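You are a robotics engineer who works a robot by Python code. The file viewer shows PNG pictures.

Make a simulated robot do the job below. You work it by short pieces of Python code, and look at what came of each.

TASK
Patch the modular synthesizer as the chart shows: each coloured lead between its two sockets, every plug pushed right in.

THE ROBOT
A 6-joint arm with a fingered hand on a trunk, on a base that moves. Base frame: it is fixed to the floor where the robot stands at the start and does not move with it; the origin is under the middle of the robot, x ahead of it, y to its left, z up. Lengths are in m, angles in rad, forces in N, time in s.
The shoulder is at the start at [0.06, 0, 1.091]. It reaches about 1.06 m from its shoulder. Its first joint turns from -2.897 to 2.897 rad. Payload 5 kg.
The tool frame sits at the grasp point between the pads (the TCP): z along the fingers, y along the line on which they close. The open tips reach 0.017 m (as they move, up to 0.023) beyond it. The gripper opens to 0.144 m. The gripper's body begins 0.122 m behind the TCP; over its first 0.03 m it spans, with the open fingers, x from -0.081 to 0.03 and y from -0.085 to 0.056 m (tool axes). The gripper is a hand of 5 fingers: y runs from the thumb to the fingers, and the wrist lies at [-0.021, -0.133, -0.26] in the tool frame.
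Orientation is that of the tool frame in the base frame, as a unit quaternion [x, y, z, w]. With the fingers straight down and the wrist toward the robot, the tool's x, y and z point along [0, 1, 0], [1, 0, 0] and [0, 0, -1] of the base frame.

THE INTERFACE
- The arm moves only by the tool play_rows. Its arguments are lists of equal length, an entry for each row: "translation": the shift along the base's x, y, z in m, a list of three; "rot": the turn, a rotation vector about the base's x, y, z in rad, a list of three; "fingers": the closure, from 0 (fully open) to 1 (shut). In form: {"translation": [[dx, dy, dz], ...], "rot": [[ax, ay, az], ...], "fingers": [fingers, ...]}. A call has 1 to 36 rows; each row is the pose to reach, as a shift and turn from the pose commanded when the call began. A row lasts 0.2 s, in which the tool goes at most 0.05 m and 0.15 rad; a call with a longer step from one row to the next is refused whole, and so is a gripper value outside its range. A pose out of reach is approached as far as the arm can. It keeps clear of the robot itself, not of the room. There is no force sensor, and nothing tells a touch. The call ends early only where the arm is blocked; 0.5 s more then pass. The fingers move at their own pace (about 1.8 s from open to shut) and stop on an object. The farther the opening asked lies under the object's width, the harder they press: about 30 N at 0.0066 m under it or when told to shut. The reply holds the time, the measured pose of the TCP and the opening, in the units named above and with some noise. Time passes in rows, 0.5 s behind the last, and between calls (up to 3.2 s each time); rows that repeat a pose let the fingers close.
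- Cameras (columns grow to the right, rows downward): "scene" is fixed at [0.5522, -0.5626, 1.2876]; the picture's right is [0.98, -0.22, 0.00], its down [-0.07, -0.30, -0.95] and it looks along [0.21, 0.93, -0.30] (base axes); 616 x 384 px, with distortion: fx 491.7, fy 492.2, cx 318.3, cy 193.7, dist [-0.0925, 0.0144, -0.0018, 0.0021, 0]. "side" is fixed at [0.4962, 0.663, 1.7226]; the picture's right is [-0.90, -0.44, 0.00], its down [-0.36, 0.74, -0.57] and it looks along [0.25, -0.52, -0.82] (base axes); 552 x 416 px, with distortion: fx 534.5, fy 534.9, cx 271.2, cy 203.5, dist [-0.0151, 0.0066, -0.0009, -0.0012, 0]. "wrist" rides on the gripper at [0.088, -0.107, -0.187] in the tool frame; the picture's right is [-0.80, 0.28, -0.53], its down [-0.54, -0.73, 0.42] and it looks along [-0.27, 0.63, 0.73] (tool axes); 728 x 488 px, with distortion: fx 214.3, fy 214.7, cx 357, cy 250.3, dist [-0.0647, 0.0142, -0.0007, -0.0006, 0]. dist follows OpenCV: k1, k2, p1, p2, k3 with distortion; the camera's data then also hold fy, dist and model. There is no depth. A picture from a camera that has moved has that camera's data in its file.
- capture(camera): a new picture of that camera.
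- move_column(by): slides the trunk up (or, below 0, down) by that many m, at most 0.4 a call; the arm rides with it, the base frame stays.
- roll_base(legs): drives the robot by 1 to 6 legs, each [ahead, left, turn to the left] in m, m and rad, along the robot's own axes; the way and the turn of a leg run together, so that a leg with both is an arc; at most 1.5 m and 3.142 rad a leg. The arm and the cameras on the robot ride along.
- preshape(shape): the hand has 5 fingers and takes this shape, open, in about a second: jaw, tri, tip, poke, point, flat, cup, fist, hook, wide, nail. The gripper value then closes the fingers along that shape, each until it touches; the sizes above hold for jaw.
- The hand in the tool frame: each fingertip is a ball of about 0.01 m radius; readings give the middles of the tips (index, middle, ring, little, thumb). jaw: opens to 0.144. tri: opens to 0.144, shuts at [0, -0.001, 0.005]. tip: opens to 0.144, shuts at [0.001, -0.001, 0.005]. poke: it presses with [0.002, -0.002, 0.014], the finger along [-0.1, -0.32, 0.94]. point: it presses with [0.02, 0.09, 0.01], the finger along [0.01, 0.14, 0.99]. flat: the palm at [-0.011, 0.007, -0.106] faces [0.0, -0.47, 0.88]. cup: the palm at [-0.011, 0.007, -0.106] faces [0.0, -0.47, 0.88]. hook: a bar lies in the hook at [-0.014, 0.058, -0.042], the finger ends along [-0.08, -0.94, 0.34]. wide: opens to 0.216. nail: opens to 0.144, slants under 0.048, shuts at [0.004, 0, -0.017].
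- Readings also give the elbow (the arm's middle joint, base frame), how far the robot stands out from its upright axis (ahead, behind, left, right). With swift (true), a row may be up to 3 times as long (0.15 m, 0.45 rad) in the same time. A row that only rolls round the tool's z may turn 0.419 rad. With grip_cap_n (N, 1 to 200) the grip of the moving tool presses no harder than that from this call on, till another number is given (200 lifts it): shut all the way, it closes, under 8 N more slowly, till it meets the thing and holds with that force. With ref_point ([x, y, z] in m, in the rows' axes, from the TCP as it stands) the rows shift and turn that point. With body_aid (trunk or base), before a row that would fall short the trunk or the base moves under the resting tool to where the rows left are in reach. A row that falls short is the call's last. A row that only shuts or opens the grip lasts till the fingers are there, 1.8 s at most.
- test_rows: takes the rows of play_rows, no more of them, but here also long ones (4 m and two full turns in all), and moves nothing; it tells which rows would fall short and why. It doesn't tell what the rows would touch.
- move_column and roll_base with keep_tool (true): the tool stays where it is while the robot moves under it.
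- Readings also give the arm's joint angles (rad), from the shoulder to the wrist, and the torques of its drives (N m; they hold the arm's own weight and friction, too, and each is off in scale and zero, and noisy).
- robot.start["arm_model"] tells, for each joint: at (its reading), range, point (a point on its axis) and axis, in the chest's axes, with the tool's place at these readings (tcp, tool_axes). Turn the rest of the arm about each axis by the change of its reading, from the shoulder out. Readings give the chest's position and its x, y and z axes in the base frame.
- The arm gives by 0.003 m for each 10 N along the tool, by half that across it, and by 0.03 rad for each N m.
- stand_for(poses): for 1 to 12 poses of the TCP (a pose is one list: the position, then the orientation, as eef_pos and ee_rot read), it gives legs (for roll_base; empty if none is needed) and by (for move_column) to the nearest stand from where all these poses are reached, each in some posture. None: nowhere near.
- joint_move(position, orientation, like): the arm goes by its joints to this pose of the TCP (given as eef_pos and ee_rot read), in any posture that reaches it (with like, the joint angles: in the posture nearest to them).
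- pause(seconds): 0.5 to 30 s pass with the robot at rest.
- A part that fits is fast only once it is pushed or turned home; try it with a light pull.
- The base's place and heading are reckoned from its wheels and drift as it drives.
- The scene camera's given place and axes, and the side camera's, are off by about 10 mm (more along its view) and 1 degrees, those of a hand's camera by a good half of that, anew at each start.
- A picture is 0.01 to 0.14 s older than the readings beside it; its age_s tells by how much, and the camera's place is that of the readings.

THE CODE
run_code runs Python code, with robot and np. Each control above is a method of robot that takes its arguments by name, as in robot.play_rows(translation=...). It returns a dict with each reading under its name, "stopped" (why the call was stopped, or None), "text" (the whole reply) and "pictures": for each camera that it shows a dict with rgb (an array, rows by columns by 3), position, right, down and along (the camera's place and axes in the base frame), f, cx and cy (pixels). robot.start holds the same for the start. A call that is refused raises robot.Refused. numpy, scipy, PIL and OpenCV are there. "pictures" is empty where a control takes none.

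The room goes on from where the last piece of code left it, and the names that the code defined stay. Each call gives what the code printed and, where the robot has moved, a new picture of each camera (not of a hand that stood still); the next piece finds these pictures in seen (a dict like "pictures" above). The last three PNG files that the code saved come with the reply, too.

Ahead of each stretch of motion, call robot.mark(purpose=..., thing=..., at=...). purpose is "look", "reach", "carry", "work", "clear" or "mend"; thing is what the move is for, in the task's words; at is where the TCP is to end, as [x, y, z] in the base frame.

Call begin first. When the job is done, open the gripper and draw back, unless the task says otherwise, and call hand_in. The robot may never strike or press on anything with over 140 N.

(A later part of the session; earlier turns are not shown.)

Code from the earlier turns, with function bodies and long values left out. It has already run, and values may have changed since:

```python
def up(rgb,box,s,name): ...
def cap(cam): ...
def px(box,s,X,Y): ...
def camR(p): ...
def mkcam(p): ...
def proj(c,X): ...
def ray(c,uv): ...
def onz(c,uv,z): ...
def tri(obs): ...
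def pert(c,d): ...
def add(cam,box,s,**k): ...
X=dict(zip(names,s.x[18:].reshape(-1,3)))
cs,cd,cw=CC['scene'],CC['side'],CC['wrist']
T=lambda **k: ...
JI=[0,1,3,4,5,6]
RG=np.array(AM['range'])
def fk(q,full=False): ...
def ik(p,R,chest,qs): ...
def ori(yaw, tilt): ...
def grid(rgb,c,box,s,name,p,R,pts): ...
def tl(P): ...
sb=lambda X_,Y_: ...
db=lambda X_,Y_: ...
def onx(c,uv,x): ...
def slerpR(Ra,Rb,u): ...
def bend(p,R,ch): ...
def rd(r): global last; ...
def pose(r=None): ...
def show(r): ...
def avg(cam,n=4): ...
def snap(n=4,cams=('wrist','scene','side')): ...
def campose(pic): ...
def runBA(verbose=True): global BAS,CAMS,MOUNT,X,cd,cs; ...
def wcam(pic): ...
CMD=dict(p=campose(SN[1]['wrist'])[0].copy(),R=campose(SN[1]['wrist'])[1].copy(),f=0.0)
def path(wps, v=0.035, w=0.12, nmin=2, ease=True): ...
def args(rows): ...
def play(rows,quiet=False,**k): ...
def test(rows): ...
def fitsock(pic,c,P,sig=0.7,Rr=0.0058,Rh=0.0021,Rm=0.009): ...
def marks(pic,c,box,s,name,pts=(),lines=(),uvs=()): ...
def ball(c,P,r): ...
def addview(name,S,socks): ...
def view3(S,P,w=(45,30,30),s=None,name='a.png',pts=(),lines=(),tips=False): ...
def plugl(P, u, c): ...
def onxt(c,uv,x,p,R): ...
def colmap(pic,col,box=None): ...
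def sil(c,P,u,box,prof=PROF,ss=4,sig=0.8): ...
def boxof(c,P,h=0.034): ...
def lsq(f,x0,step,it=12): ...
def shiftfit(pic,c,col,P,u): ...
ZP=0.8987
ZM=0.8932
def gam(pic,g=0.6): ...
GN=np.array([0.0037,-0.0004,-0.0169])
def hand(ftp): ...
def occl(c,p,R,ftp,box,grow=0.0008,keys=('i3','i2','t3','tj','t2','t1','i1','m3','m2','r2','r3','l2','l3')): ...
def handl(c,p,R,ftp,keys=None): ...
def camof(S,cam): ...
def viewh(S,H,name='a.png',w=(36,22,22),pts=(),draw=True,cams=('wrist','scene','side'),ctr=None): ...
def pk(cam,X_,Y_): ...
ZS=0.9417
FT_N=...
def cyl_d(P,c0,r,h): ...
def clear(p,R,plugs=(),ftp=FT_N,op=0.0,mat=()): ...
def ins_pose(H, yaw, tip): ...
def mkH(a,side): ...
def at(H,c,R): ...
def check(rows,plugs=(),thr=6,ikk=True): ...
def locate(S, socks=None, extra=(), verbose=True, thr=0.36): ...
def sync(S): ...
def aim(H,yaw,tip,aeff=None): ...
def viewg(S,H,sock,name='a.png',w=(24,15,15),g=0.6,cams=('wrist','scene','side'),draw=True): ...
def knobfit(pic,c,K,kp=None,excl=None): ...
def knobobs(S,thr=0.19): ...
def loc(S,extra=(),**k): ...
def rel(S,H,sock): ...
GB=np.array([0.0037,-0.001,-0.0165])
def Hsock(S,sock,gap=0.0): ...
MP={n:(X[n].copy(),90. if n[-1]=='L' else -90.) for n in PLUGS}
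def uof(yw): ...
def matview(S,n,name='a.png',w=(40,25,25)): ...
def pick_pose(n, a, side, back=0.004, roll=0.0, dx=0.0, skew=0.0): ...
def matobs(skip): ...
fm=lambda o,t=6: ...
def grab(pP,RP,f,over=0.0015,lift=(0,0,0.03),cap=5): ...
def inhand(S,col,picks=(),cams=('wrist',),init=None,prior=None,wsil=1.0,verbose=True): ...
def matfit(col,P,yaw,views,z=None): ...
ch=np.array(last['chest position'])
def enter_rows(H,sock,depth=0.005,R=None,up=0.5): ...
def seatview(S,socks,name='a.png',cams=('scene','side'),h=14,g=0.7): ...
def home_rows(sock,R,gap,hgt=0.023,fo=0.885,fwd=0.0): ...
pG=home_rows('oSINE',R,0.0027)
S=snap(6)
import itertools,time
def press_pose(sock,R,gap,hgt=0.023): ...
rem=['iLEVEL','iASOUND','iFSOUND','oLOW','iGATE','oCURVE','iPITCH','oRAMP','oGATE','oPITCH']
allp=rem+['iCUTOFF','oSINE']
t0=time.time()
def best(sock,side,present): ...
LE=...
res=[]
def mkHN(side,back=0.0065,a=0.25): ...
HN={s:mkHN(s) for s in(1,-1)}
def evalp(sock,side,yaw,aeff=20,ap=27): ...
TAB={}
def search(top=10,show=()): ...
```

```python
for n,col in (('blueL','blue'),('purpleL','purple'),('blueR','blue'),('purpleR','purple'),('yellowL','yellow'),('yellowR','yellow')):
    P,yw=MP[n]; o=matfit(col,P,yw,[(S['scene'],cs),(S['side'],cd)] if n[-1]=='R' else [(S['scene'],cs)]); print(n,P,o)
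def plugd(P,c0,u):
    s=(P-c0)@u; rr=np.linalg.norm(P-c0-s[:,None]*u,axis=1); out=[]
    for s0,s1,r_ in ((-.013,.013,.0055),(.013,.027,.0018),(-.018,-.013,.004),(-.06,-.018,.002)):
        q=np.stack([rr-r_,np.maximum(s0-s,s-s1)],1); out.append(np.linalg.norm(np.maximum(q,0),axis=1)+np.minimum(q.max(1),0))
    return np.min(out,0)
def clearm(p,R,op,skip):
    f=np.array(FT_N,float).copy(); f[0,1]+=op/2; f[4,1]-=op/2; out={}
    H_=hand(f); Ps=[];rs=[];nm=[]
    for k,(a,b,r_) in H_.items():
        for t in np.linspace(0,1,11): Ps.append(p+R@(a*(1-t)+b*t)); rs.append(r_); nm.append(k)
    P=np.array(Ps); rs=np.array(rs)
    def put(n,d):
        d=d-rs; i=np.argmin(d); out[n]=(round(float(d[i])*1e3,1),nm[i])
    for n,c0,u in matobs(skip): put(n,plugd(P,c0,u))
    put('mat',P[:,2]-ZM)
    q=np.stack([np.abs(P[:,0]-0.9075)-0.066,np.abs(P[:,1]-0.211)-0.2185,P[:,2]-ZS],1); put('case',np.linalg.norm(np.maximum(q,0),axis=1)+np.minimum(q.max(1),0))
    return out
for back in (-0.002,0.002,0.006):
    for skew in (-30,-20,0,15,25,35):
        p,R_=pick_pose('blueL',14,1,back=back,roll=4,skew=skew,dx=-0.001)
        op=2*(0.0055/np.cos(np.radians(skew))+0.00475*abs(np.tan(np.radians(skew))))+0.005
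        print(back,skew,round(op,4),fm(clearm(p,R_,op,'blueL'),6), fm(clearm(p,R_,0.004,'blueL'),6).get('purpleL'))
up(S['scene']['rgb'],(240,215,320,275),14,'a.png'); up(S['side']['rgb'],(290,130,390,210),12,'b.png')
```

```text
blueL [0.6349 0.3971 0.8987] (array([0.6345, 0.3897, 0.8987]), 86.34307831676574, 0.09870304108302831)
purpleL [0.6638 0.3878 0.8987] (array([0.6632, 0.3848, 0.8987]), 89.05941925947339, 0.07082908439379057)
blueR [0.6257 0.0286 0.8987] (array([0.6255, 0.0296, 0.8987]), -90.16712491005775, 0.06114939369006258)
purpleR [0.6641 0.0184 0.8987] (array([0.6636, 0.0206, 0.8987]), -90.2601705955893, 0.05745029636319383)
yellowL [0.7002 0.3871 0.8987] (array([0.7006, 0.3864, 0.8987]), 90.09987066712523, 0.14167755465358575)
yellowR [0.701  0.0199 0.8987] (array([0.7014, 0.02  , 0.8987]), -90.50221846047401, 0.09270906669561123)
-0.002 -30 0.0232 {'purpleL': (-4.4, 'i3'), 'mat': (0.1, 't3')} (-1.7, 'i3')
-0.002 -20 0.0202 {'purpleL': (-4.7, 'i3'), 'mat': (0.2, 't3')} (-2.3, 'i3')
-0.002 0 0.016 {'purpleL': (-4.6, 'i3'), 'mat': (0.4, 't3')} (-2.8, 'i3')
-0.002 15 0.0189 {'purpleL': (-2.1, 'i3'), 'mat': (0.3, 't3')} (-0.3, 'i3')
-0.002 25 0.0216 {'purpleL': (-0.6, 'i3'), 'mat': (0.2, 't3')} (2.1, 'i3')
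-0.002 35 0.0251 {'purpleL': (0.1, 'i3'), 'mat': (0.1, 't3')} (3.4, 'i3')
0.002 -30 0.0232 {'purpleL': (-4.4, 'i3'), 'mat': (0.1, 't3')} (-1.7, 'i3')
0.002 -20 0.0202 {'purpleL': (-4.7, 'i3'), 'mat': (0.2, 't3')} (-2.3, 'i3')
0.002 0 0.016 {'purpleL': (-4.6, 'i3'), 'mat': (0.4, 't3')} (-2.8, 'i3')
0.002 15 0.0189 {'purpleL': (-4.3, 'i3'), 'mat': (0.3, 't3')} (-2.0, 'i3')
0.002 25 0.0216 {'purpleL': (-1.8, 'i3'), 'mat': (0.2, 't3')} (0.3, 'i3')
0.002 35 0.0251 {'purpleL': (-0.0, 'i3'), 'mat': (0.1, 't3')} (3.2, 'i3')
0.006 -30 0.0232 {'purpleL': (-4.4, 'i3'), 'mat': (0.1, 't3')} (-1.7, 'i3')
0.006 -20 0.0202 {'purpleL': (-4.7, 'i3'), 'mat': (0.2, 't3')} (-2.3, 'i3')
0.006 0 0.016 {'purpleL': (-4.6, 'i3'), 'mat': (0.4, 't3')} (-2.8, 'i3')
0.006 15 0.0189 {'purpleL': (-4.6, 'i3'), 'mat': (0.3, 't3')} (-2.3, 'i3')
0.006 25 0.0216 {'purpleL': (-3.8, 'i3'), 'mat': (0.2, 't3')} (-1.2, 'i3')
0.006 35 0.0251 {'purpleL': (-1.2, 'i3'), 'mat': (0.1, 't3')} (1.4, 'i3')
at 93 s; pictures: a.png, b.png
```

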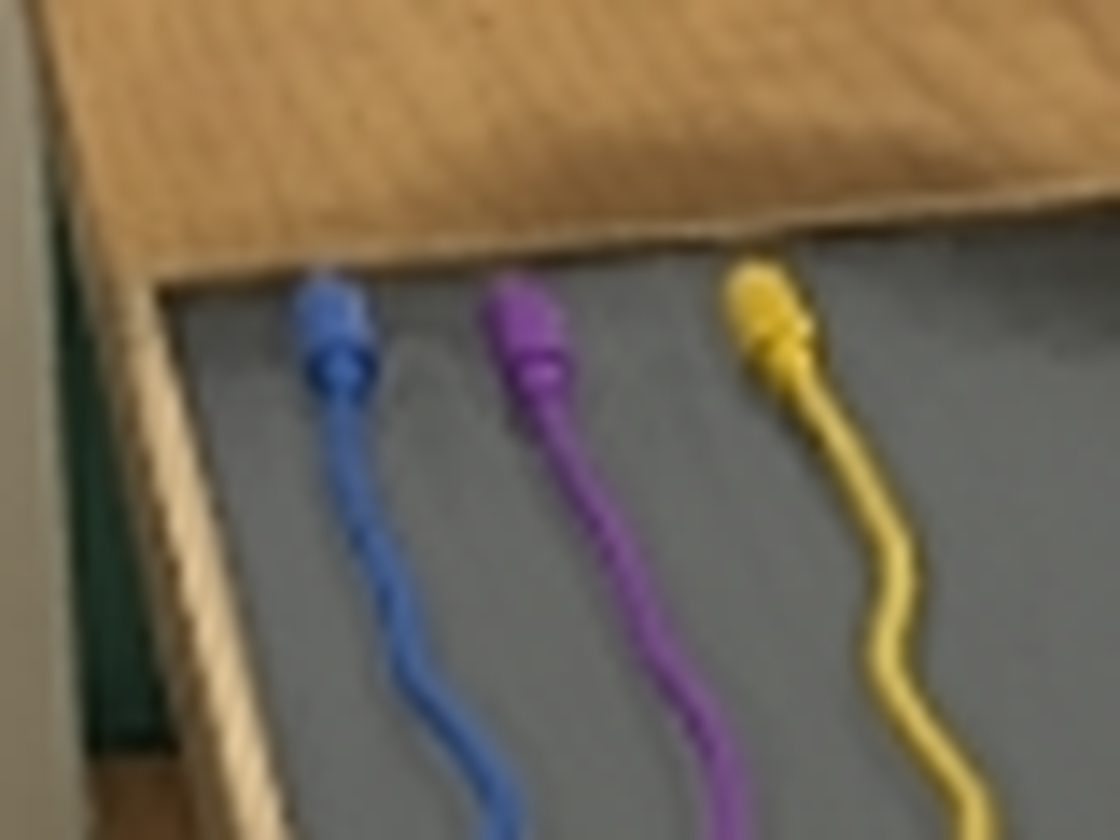

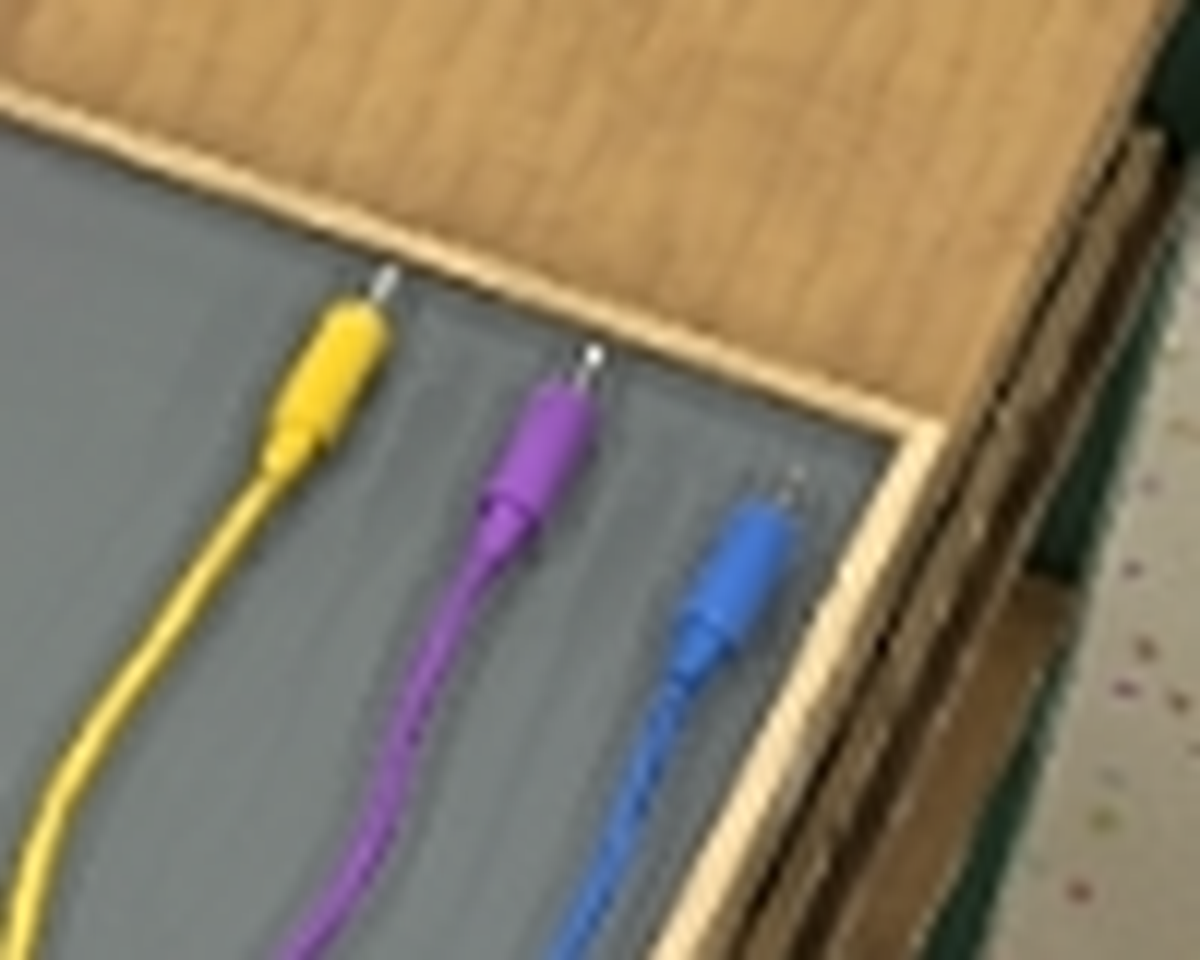

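```python
R=CMD['R'].copy()
robot.mark(purpose='work',thing='green plug into WOBBLE: SINE',at=(pG-[0,0,0.005]).tolist())
r=play([(pG-[0,0,d],R,1.0) for d in (0.005,0.010,0.0125,0.0125,0.007)]); print(r['joint torques'])
pP,RP=pick_pose('blueL',14,1,back=0.002,roll=2,skew=28,dx=-0.0005); fP=0.85
hov=pP+[0,0,0.024]
bk=-R[:,2]; p1=pG-[0,0,0.004]
rows0=[(p1,R,0.92),(p1+bk*0.002,R,0.86)]
CM=dict(CMD); CMD.update(p=rows0[-1][0],f=0.86)
w=[(p1+bk*0.035+[0,0,0.002],R,0.86),(p1+[-0.045,0.075,0.045],slerpR(R,RP,0.15),0.86),(hov+[0.04,0,0.05],slerpR(R,RP,0.8),fP),(hov,RP,fP)]
rows=path(w,v=[0.015,0.03,0.035,0.025],w=0.125); CMD.update(CM)
check(rows0+rows,['iCUTOFF']); test(rows0+rows)
print([fm(clear(p_,R_,['oSINE'],op=0.02),3) for p_,R_,f_ in rows[:6]])
```

```text
t 94.7 rows 5 pos [0.8711 0.2444 0.9621] err mm [-0.7 -1.   3.5] rot err [ 0.008 -0.005 -0.003] open 0.0055 idx [ 0.0071  0.0122 -0.016 ] thumb [ 0.0026 -0.0136 -0.0189] q [-0.389, 0.272, 0.0, 1.625, -1.88, 1.459, 0.136] chest [0.1766, 0.2798, 0.8202]
[-0.3, -24.53, -0.52, -15.7, -2.38, 0.07, 0.33]
rows 20 near {}
q end [-0.15  0.19  1.75 -1.2   1.66 -0.85  0.  ] min|q6| 1.61 max step [0.1  0.06 0.08 0.2  0.05 0.17] ikerr 0.1049
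every row is in reach
fingertips at the last pose, as now bent (base frame): [[0.644, 0.404, 0.93], [0.645, 0.365, 0.991], [0.654, 0.341, 0.994], [0.661, 0.325, 0.996], [0.624, 0.388, 0.931]]
[{}, {}, {}, {}, {}, {}]
at 95 s; pictures: scene, wrist, side
```

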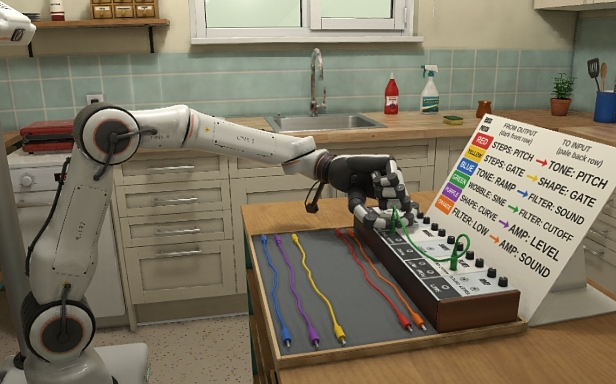

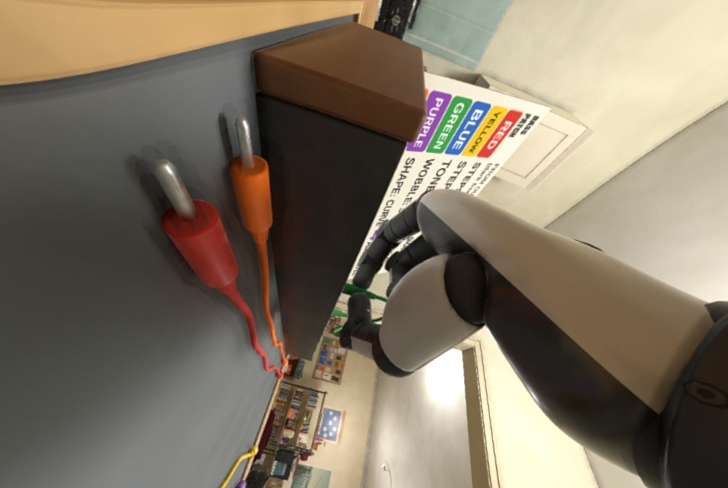

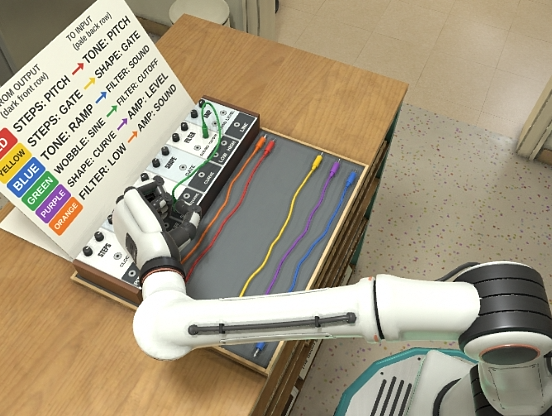

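```python
q=np.array(last['joint angles']); print(RG, JI)
for p_,R_,f_ in rows0+rows:
    q,e=ik(p_,R_,ch,q); print(p_.round(3),q.round(2),round(e,4))
```

```text
[[-2.8623  2.8623]
 [-1.4661  2.0595]
 [ 0.      0.    ]
 [ 0.0349  2.5656]
 [-2.8623  2.8623]
 [-2.8623  2.8623]
 [-3.002   3.002 ]] [0, 1, 3, 4, 5, 6]
[0.872 0.245 0.962] [-0.5   0.77  0.    1.17 -2.86  1.66  0.01] 0.1017
[0.872 0.247 0.962] [-0.5   0.78  0.    1.17 -2.86  1.66  0.  ] 0.1019
[0.872 0.251 0.963] [-0.51  0.78  0.    1.16 -2.86  1.67  0.  ] 0.1024
[0.872 0.26  0.966] [-0.52  0.78  0.    1.15 -2.86  1.68 -0.01] 0.1035
[0.871 0.274 0.972] [-0.55  0.79  0.    1.13 -2.86  1.71 -0.02] 0.1052
[0.864 0.29  0.984] [-0.58  0.78  0.    1.12 -2.86  1.74 -0.02] 0.0886
[0.842 0.309 1.001] [-0.63  0.72  0.    1.14 -2.86  1.8  -0.02] 0.0654
[0.822 0.324 1.006] [-0.67  0.68  0.    1.18 -2.86  1.84  0.01] 0.0412
[0.804 0.336 1.005] [-0.71  0.64  0.    1.22 -2.86  1.87  0.05] 0.0128
[0.785 0.349 1.003] [-0.73  0.58  0.    1.26 -2.79  1.86  0.06] 0.0
[0.767 0.36  0.999] [-0.71  0.52  0.    1.28 -2.64  1.82  0.03] 0.0
[0.749 0.371 0.994] [-0.69  0.46  0.    1.32 -2.49  1.77 -0.01] 0.0
[0.732 0.38  0.988] [-0.65  0.41  0.    1.36 -2.33  1.72 -0.06] 0.0
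[0.714 0.388 0.981] [-0.6   0.35  0.    1.41 -2.16  1.67 -0.12] 0.0
[0.697 0.393 0.973] [-0.53  0.3   0.    1.46 -1.97  1.63 -0.21] 0.0
[0.681 0.396 0.965] [-0.45  0.26  0.    1.52 -1.77  1.61 -0.34] 0.0
[0.665 0.396 0.953] [-0.36  0.22  0.    1.58 -1.57  1.61 -0.49] 0.0
[0.65  0.396 0.934] [-0.26  0.2   0.    1.66 -1.38  1.62 -0.66] 0.0
[0.639 0.396 0.918] [-0.19  0.19  0.    1.73 -1.25  1.65 -0.79] 0.0
[0.635 0.396 0.911] [-0.16  0.19  0.    1.75 -1.2   1.66 -0.85] 0.0
at 95 s; pictures: none, as the robot has not moved
```

```python
q0=np.array(robot.start['arm_model']['at'])
check(rows0+rows,['iCUTOFF'])
robot.mark(purpose='clear',thing='green plug',at=rows[4][0].tolist())
play(rows0+rows[:5],quiet=True)
robot.mark(purpose='reach',thing='blue lead, left plug',at=hov.tolist())
r=play(rows[5:])
S=snap(5); locate(S,extra=knobobs(S))
seatview(S,['oSINE','iCUTOFF'],'b.png')
for n,col in (('blueL','blue'),('purpleL','purple'),('yellowL','yellow')):
    P,yw=MP[n]; o=matfit(col,P,yw,[(S['wrist'],camof(S,'wrist'))]); print(n,P,o)
matview(S,'blueL')
```

```text
rows 20 near {}
q end [ 0.08 -0.39  2.08  0.29  1.21 -1.03  0.  ] min|q6| 1.16 max step [0.1  0.07 0.08 0.2  0.05 0.17] ikerr 0.0
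t 100.3 rows 13 pos [0.6341 0.3944 0.9134] err mm [-1.  -1.3  2. ] rot err [0.003 0.006 0.003] open 0.0207 idx [ 0.0035  0.0212 -0.016 ] thumb [ 0.0023 -0.0218 -0.0179] q [0.086, -0.386, 0.0, 2.07, 0.281, 1.229, -1.037] chest [0.1749, 0.28, 0.8205]
locate [0. 0. 0. 0. 0. 0.] {}
blueL [0.6349 0.3971 0.8987] (array([0.637 , 0.3985, 0.8987]), 99.63122496579719, 0.23452452188372827)
purpleL [0.6638 0.3878 0.8987] (array([0.6633, 0.3859, 0.8987]), 90.04456830253315, 0.1232165469366223)
yellowL [0.7002 0.3871 0.8987] (array([0.6978, 0.3885, 0.8987]), 76.53146916461691, 0.1723879524830192)
at 100 s; pictures: scene, wrist, side, b.png, a.png
```

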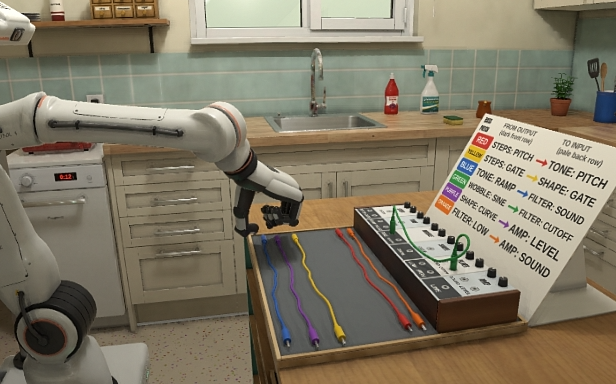

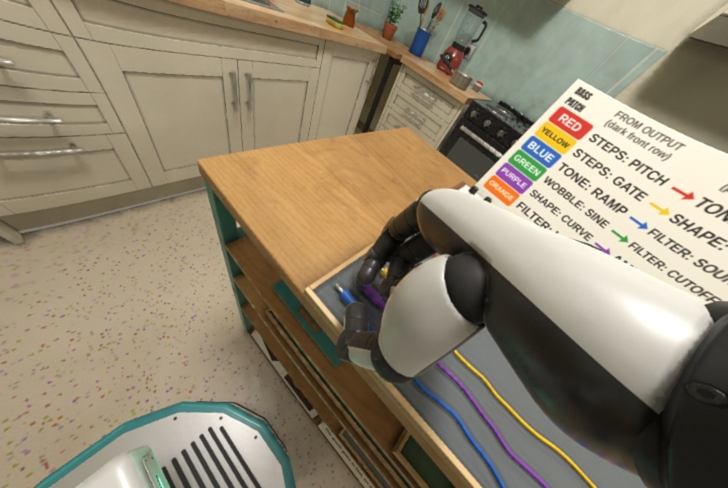

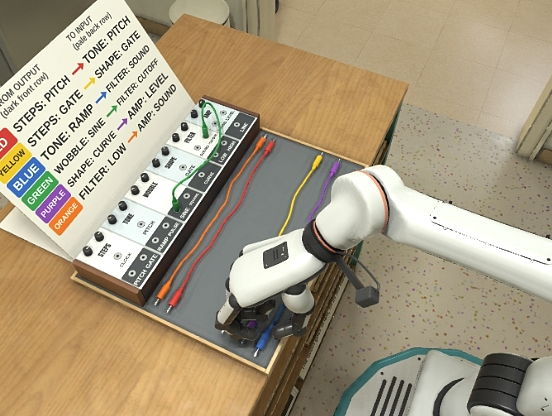

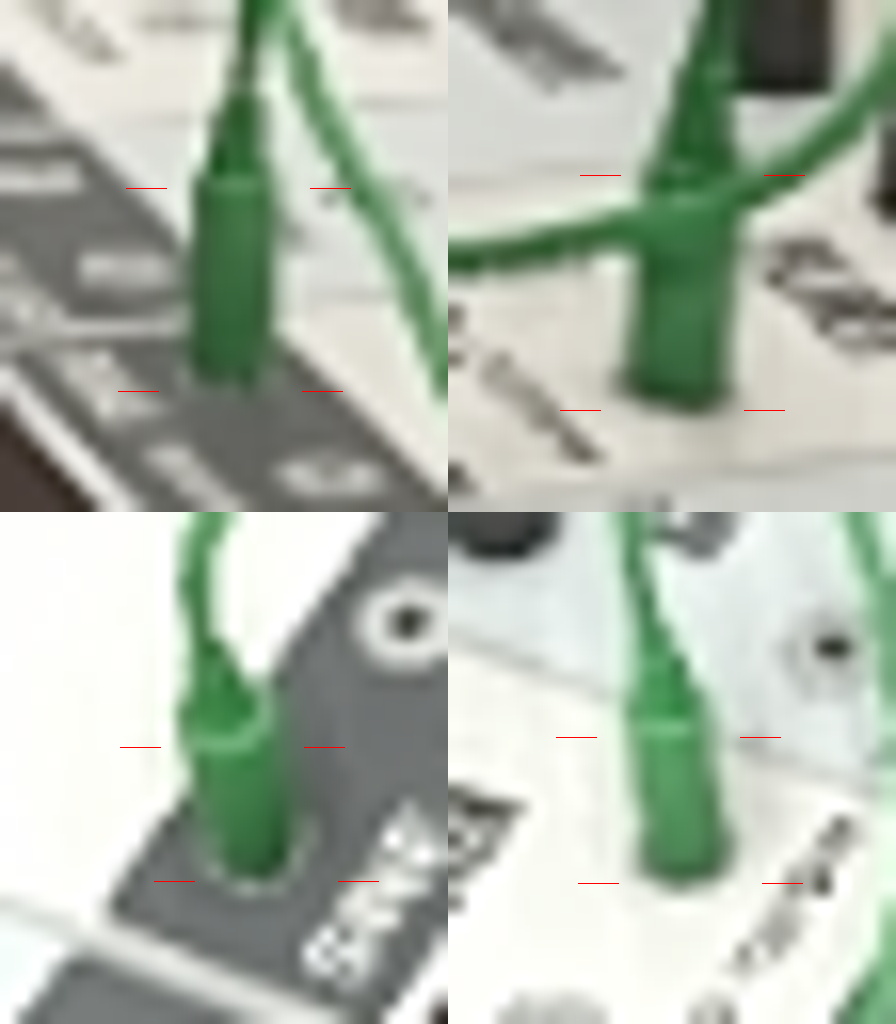

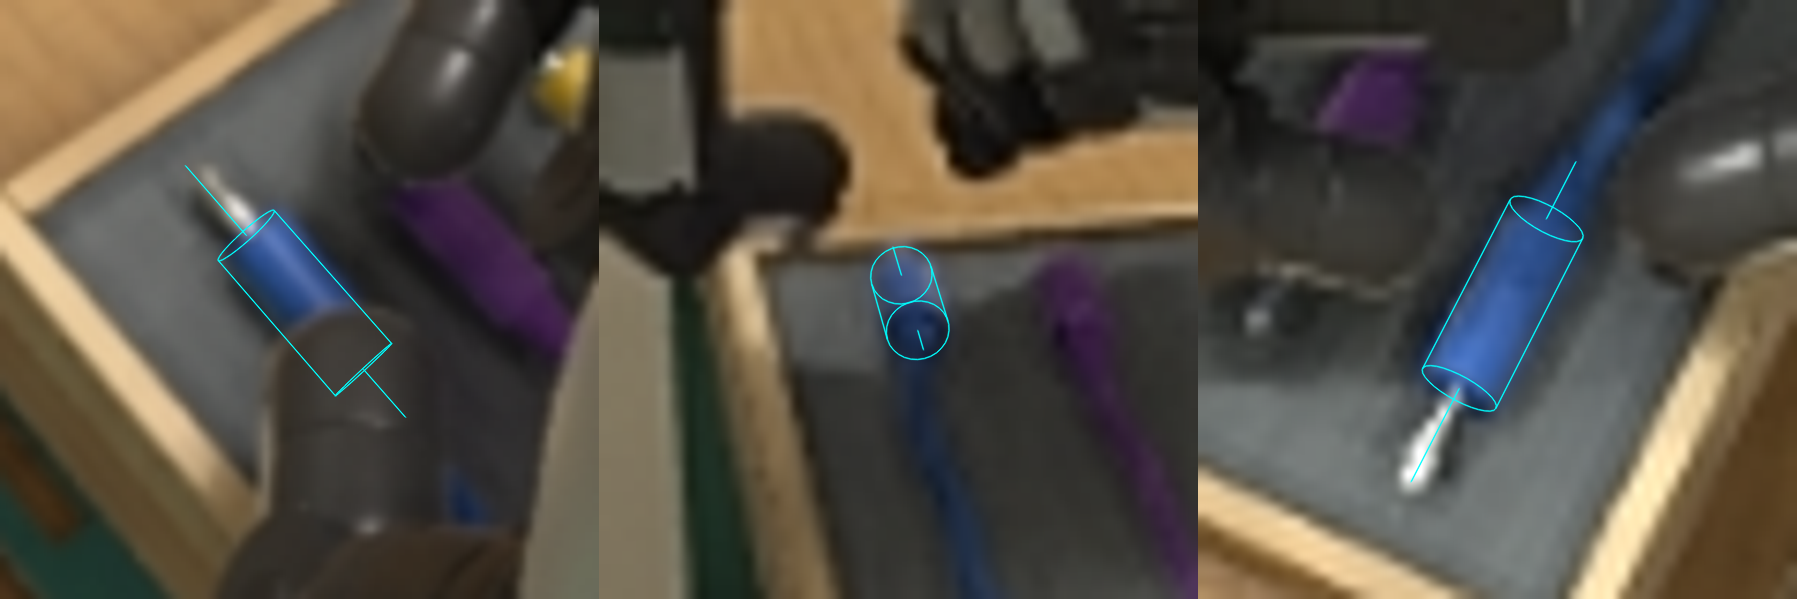

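```python
c=camof(S,'wrist')
print('tip',onz(c,pk('wrist',207,172),ZP),'front',onz(c,pk('wrist',257,235),ZP),'model',MP['blueL'][0]+uof(90)*.027,MP['blueL'][0]+uof(90)*.013)
print('tray',onz(c,pk('wrist',2,192),0.8955),X['trayL'])
p,R=campose(S['wrist']); print('hand',p,'cmd',CMD['p'])
view3(S,p+R@GN,w=(30,22,22),tips=True)
```

```text
tip [0.6369 0.4212 0.8987] front [0.6363 0.409  0.8987] model [0.6349 0.4241 0.8987] [0.6349 0.4101 0.8987]
tray [0.6113 0.4373 0.8955] [0.605  0.439  0.8955]
hand [0.6342 0.3932 0.9125] cmd [0.6351 0.3957 0.9114]
at 100 s; pictures: a.png
```

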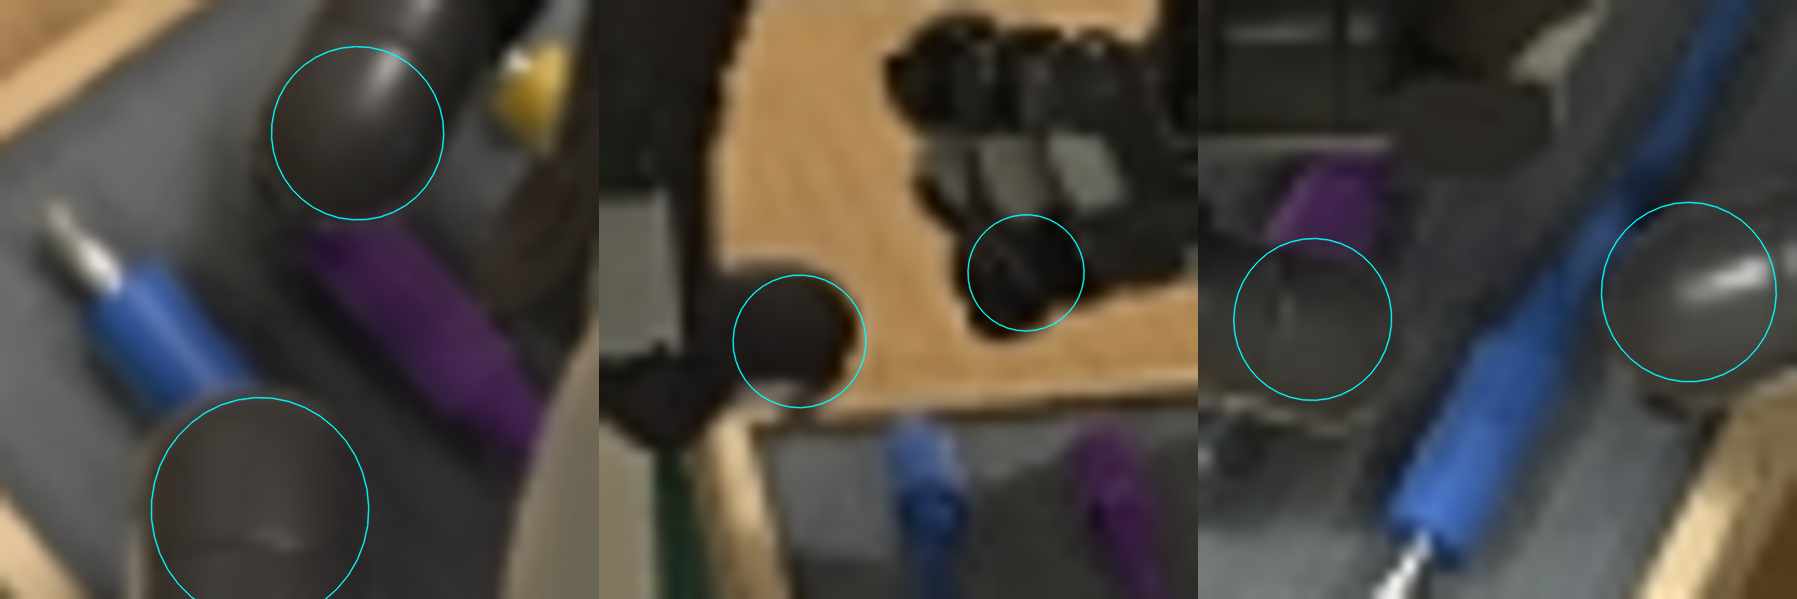

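```python
MP['blueL']=(np.array([0.6365,0.3960,ZP]),90.0)
pP,RP=pick_pose('blueL',14,1,back=0.002,roll=2,skew=28,dx=0.0)
robot.mark(purpose='reach',thing='blue lead, left plug',at=pP.tolist())
L=grab(pP,RP,fP,over=0.002)
r=play([(CMD['p'],CMD['R'],1.0)]*2,grip_cap_n=15)
S=snap(3); view3(S,campose(S['wrist'])[0]+RP@GN,w=(30,22,22))
```

```text
t 102.0 rows 6 pos [0.637  0.3944 0.8894] err mm [-0.2 -0.5  4. ] rot err [0.004 0.001 0.002] open 0.0218 idx [ 0.0046  0.0202 -0.0179] thumb [ 0.0023 -0.0218 -0.0179] q [0.086, -0.377, 0.0, 2.121, 0.333, 1.164, -1.065] chest [0.1745, 0.2801, 0.8206]
 torques [1.07, -8.68, -0.22, -14.56, 0.65, -0.95, -0.09]
t 103.1 rows 1 pos [0.6377 0.3952 0.8877] err mm [0.5 0.3 2.3] rot err [ 0.003 -0.001  0.005] open 0.007 idx [ 0.0055  0.0119 -0.0169] thumb [ 0.0026 -0.0144 -0.0179] q [0.084, -0.377, 0.0, 2.124, 0.332, 1.161, -1.061] chest [0.1747, 0.28, 0.8205]
t 104.0 rows 2 pos [0.6378 0.3947 0.8878] err mm [ 0.6 -0.2  2.4] rot err [0.002 0.002 0.003] open 0.0036 idx [ 0.005   0.0109 -0.0163] thumb [ 0.0026 -0.0144 -0.0179] q [0.084, -0.377, 0.0, 2.122, 0.33, 1.162, -1.059] chest [0.1746, 0.2799, 0.8206]
at 104 s; pictures: scene, wrist, side, a.png
```

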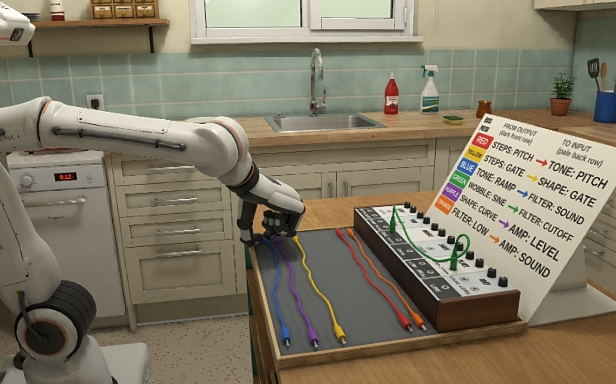

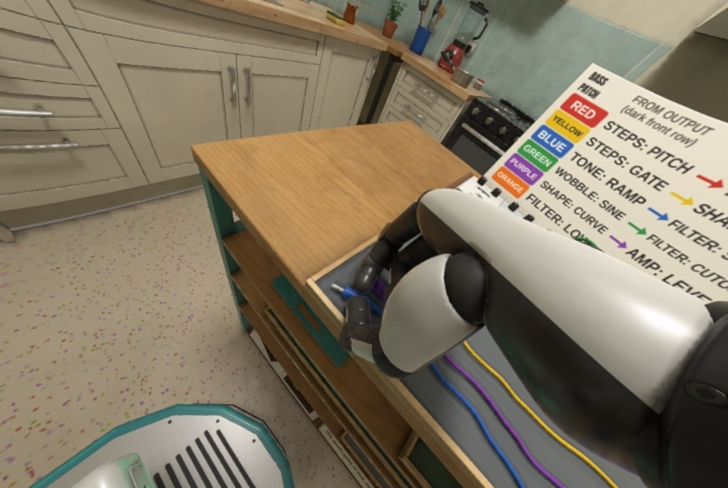

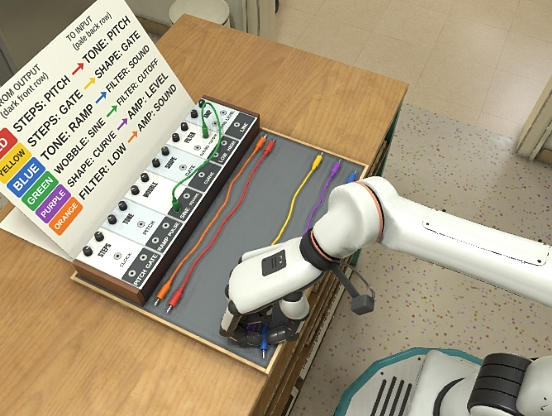

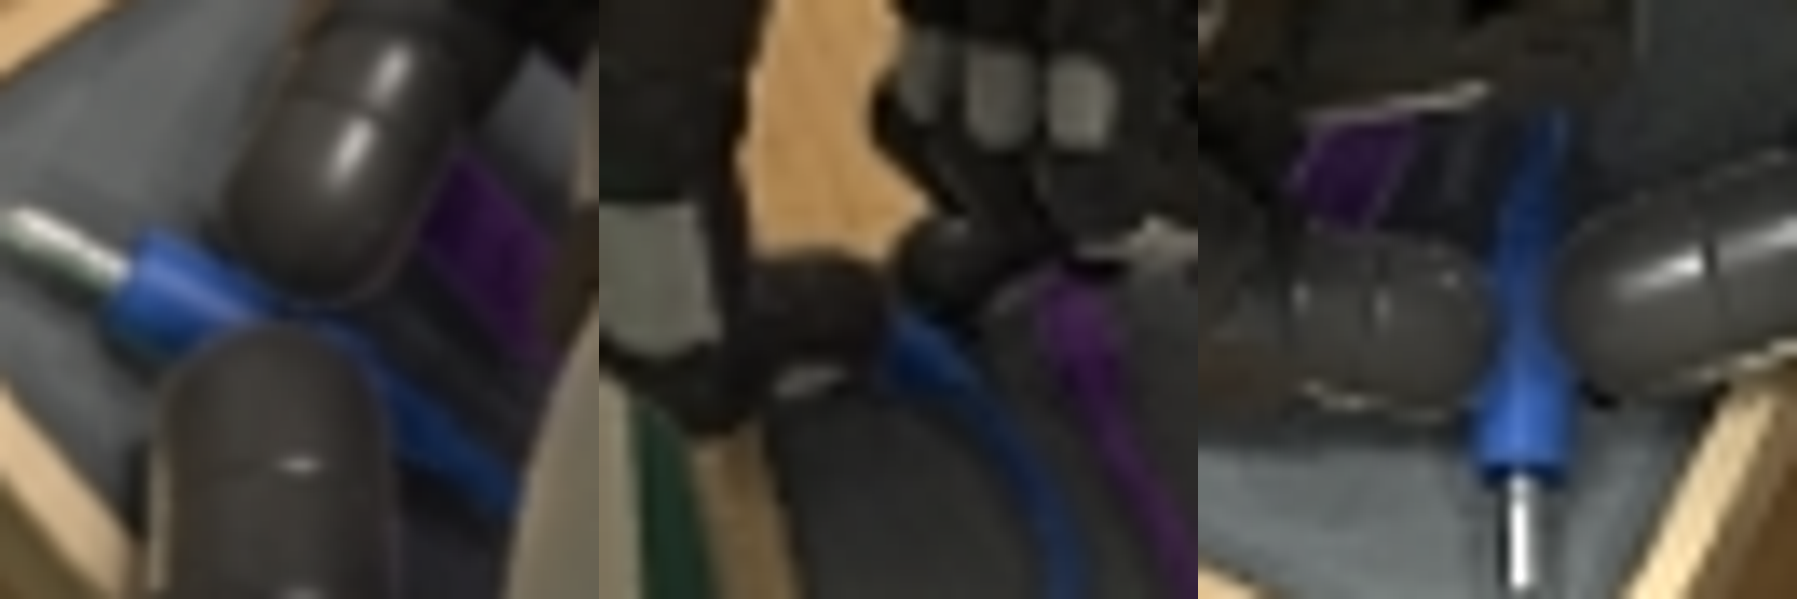

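```python
robot.mark(purpose='carry',thing='blue lead, first plug to FILTER: SOUND',at=(X['iFSOUND']+[0,0,0.04]).tolist())
p=CMD['p'].copy(); L=[(p+np.array([0.008*k*k,-0.012*k*k,0.032*k]),RP,1.0) for k in (0.15,0.4,0.7,1.0)]
r=play(L)
S=snap(5)
H=inhand(S,'blue',cams=('wrist','side','scene'),init=mkHN(1,0.002))
viewg(S,H,'iFSOUND',w=(24,15,18))
```

```text
t 105.2 rows 4 pos [0.6461 0.3821 0.9193] err mm [ 0.9 -0.8  1.9] rot err [0.002 0.005 0.003] open 0.0032 idx [ 0.005   0.0109 -0.0163] thumb [ 0.0032 -0.0146 -0.018 ] q [0.12, -0.353, 0.0, 2.028, 0.281, 1.26, -1.075] chest [0.1749, 0.28, 0.8205]
centre [  5.5  -2.3 -10.4] a 14.7 b 1.8 tip [31.6 -1.5 -3.6] pick res []
at 105 s; pictures: scene, wrist, side, a.png
```

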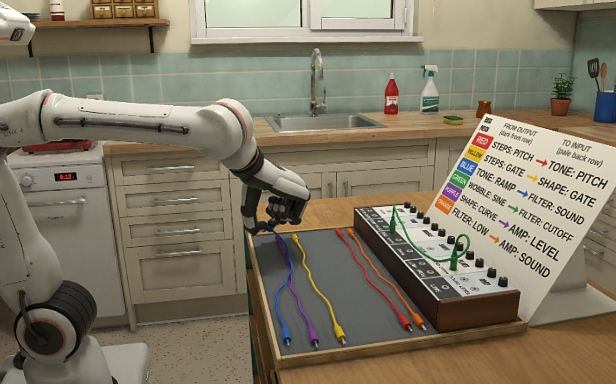

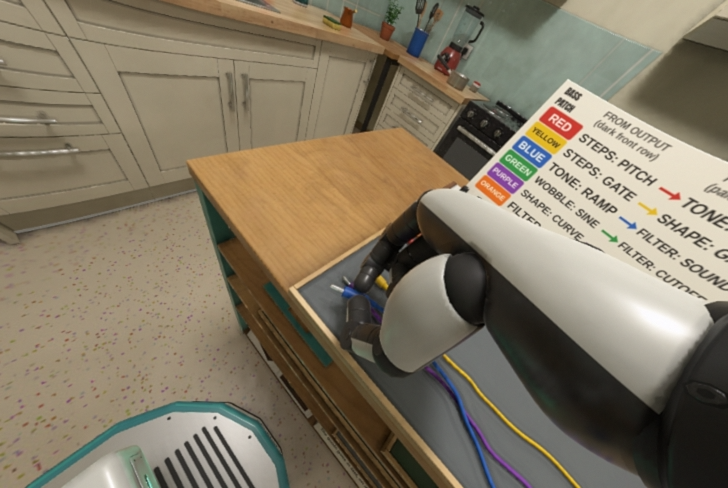

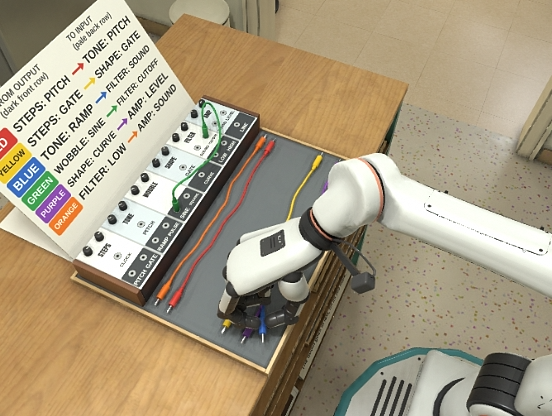

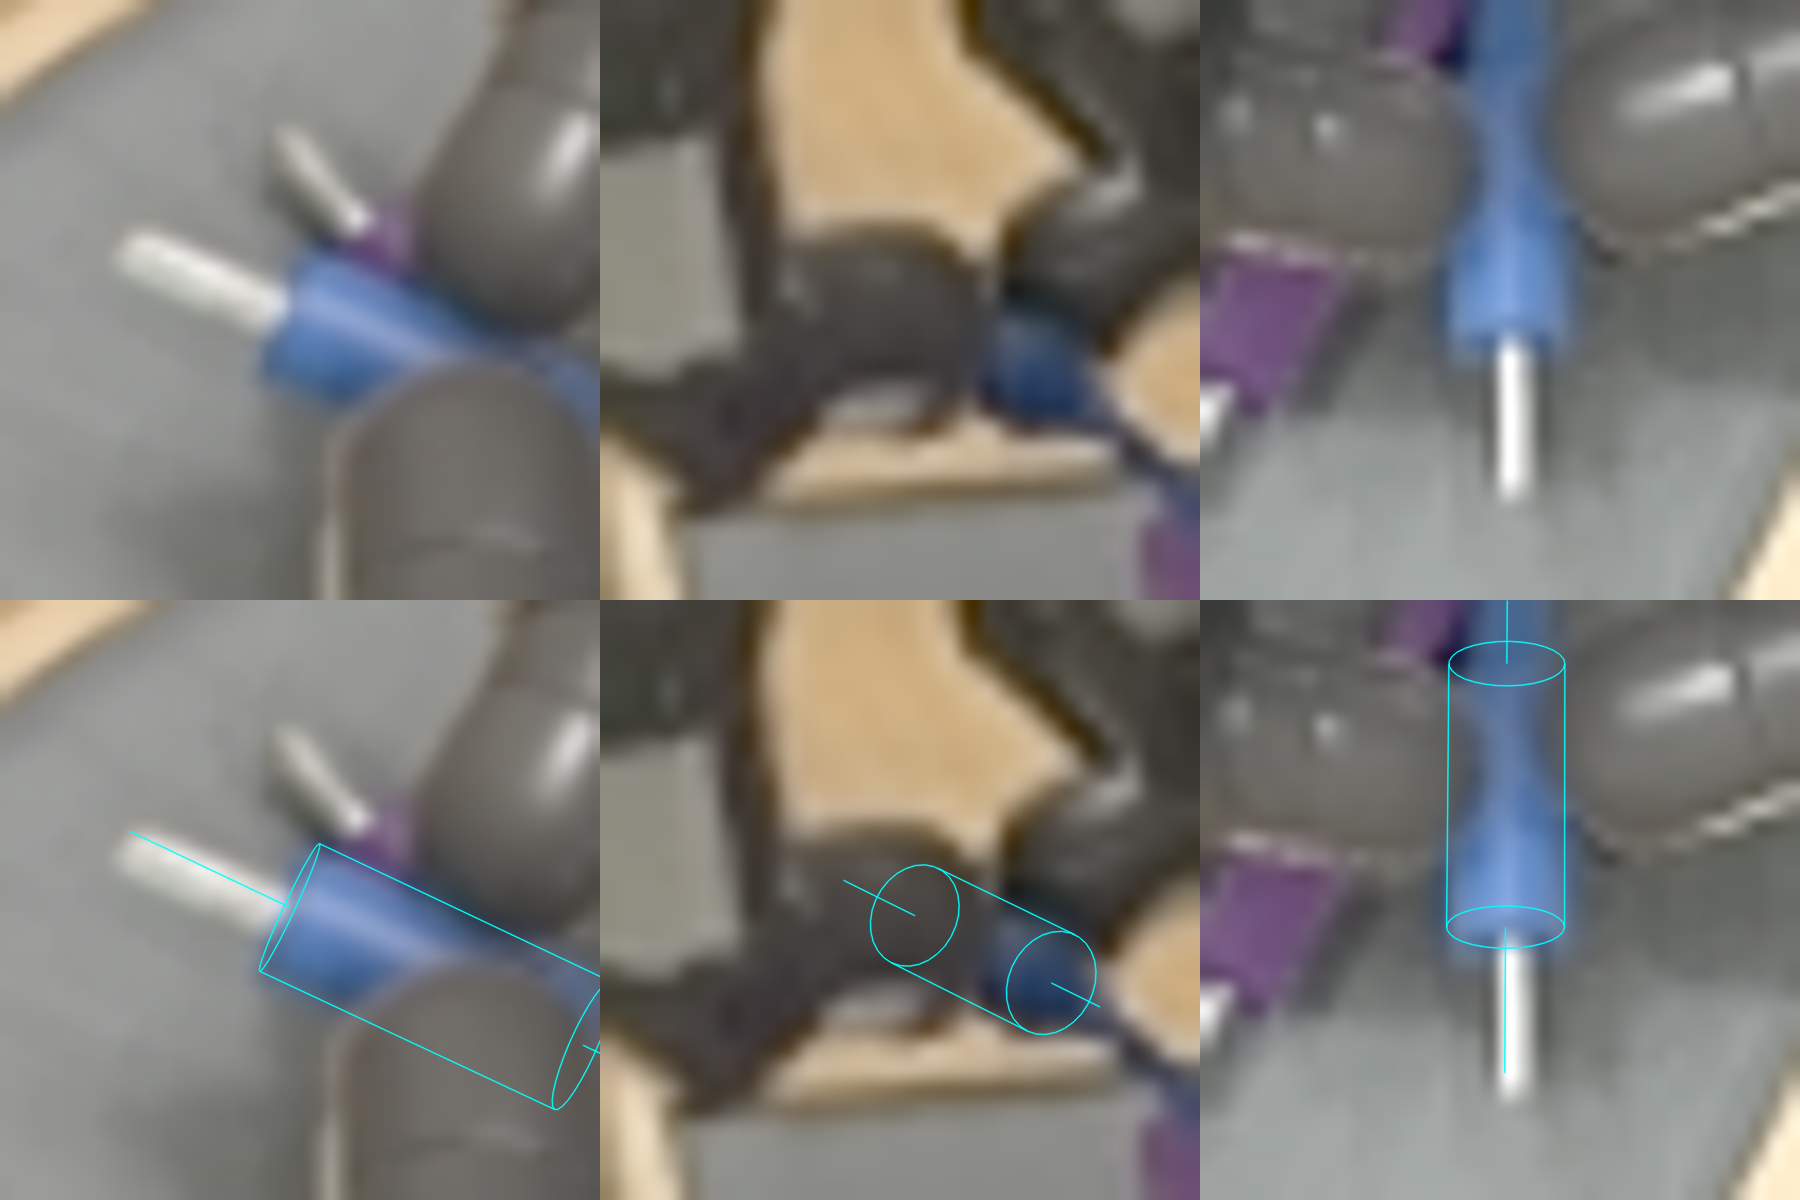

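```python
H=inhand(S,'blue',cams=('wrist','side','scene'),init=H,picks=[('wrist',.027,pk('wrist',120,245),0.3),('side',.027,pk('side',1512,497),0.5)])
PL=['iCUTOFF','oSINE']
for yaw in (30,35,40,45,50,55):
    p,R=aim(H,yaw,X['iFSOUND']-[0,0,0.009],20); q,e=ik(p,R,ch,[-0.1,0.2,0,1.7,-1.9,0.8,0.1])
    print(yaw,q.round(2),round(e,4),fm(clear(p,R,PL,mat=matobs('blueL')),12))
def carry_rows(H,sock,yaw,aeff,hov=0.010,via=(),frac=(),v=0.028,app=(0.03,0.04)):
    pF,RF=aim(H,yaw,X[sock]+[0,0,hov],aeff); R0=CMD['R']; b=-RF[:,2].copy(); b[2]=0; b/=np.linalg.norm(b)
    w=[(np.array(p_),slerpR(R0,RF,k),1.0) for p_,k in zip(via,frac)]+[(pF+b*app[0]+[0,0,app[1]],RF,1.0),(pF,RF,1.0)]
    return path(w,v=[v]*(len(w)-1)+[0.016],w=0.12)
rows=carry_rows(H,'iFSOUND',45,20,via=[(0.73,0.28,0.985)],frac=[0.45],app=(0.03,0.035))
check(rows,PL); test(rows)
q=np.array(last['joint angles'])
for p_,R_,f_ in rows:
    q,e=ik(p_,R_,ch,q); print(p_.round(3),q.round(2),round(e,4))
```

```text
centre [  5.7  -2.4 -10. ] a 18.4 b 2.0 tip [31.3 -1.4 -1.5] pick res [[0.2, -0.4], [-0.5, -0.9]]
30 [ 0.05  0.04  0.    1.87 -1.72  0.36  0.26] 0.0 {'case': (10.2, 'i2'), 'knob': (6.2, 'i2')}
35 [ 0.1   0.01  0.    1.89 -1.8   0.22  0.37] 0.0 {'case': (10.2, 'i2'), 'knob': (8.9, 'i2')}
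40 [ 0.15 -0.    0.    1.91 -2.22  0.08  0.81] 0.0 {'case': (10.2, 'i2'), 'knob': (11.5, 'i2')}
45 [ 0.2  -0.01  0.    1.92 -1.07 -0.1  -0.29] 0.0 {'case': (10.2, 'i2')}
50 [ 0.25 -0.01  0.    1.92 -1.35 -0.25  0.02] 0.0 {'case': (10.2, 'i2')}
55 [ 0.3  -0.    0.    1.91 -1.41 -0.4   0.11] 0.0 {'case': (10.2, 'i2')}
rows 19 near {}
q end [ 0.2  -0.02  1.88  1.46  0.09 -2.92  0.  ] min|q6| 0.09 max step [0.02 0.04 0.04 0.36 0.12 0.36] ikerr 0.0
every row is in reach
fingertips at the last pose, as now bent (base frame): [[0.917, 0.136, 0.982], [0.867, 0.168, 1.022], [0.866, 0.166, 1.047], [0.865, 0.167, 1.066], [0.899, 0.119, 0.985]]
[0.649 0.378 0.922] [ 0.11 -0.36  0.    2.02  0.26  1.24 -1.07] 0.0
[0.658 0.364 0.933] [ 0.1  -0.36  0.    1.99  0.21  1.22 -1.07] 0.0
[0.672 0.346 0.947] [ 0.09 -0.36  0.    1.94  0.14  1.19 -1.09] 0.0
[0.686 0.328 0.96 ] [ 0.07 -0.36  0.    1.91  0.08  1.15 -1.1 ] 0.0
[0.702 0.311 0.971] [ 0.06 -0.35  0.    1.89  0.03  1.1  -1.12] 0.0
[0.717 0.293 0.98 ] [ 0.05 -0.35  0.    1.88 -0.02  1.03 -1.14] 0.0
[0.734 0.276 0.986] [ 0.05 -0.35  0.    1.88 -0.05  0.95 -1.16] 0.0
[0.754 0.257 0.992] [ 0.06 -0.33  0.    1.87 -0.07  0.87 -1.19] 0.0
[0.777 0.238 0.997] [ 0.07 -0.3   0.    1.86 -0.07  0.79 -1.23] 0.0
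[0.801 0.218 1.002] [ 0.08 -0.27  0.    1.85 -0.06  0.69 -1.27] 0.0
[0.825 0.199 1.007] [ 0.1  -0.23  0.    1.85 -0.05  0.59 -1.32] 0.0
[0.848 0.18  1.01 ] [ 0.12 -0.19  0.    1.84 -0.02  0.48 -1.37] 0.0
[0.869 0.164 1.013] [ 0.13 -0.16  0.    1.85  0.02  0.36 -1.44] 0.0
[0.887 0.149 1.015] [ 0.15 -0.13  0.    1.86  0.11  0.24 -1.54] 0.0
[0.9   0.138 1.015] [ 0.16 -0.11  0.    1.89  0.34  0.12 -1.79] 0.0
[0.909 0.129 1.01 ] [ 0.17 -0.08  0.    1.87  0.58  0.11 -2.03] 0.0
[0.916 0.122 0.997] [ 0.19 -0.05  0.    1.87  0.94  0.09 -2.39] 0.0
[0.92  0.117 0.985] [ 0.2  -0.03  0.    1.88  1.31  0.09 -2.76] 0.0
[0.921 0.116 0.98 ] [ 0.2  -0.02  0.    1.89  1.46  0.09 -2.91] 0.0
at 105 s; pictures: scene, wrist, side
```

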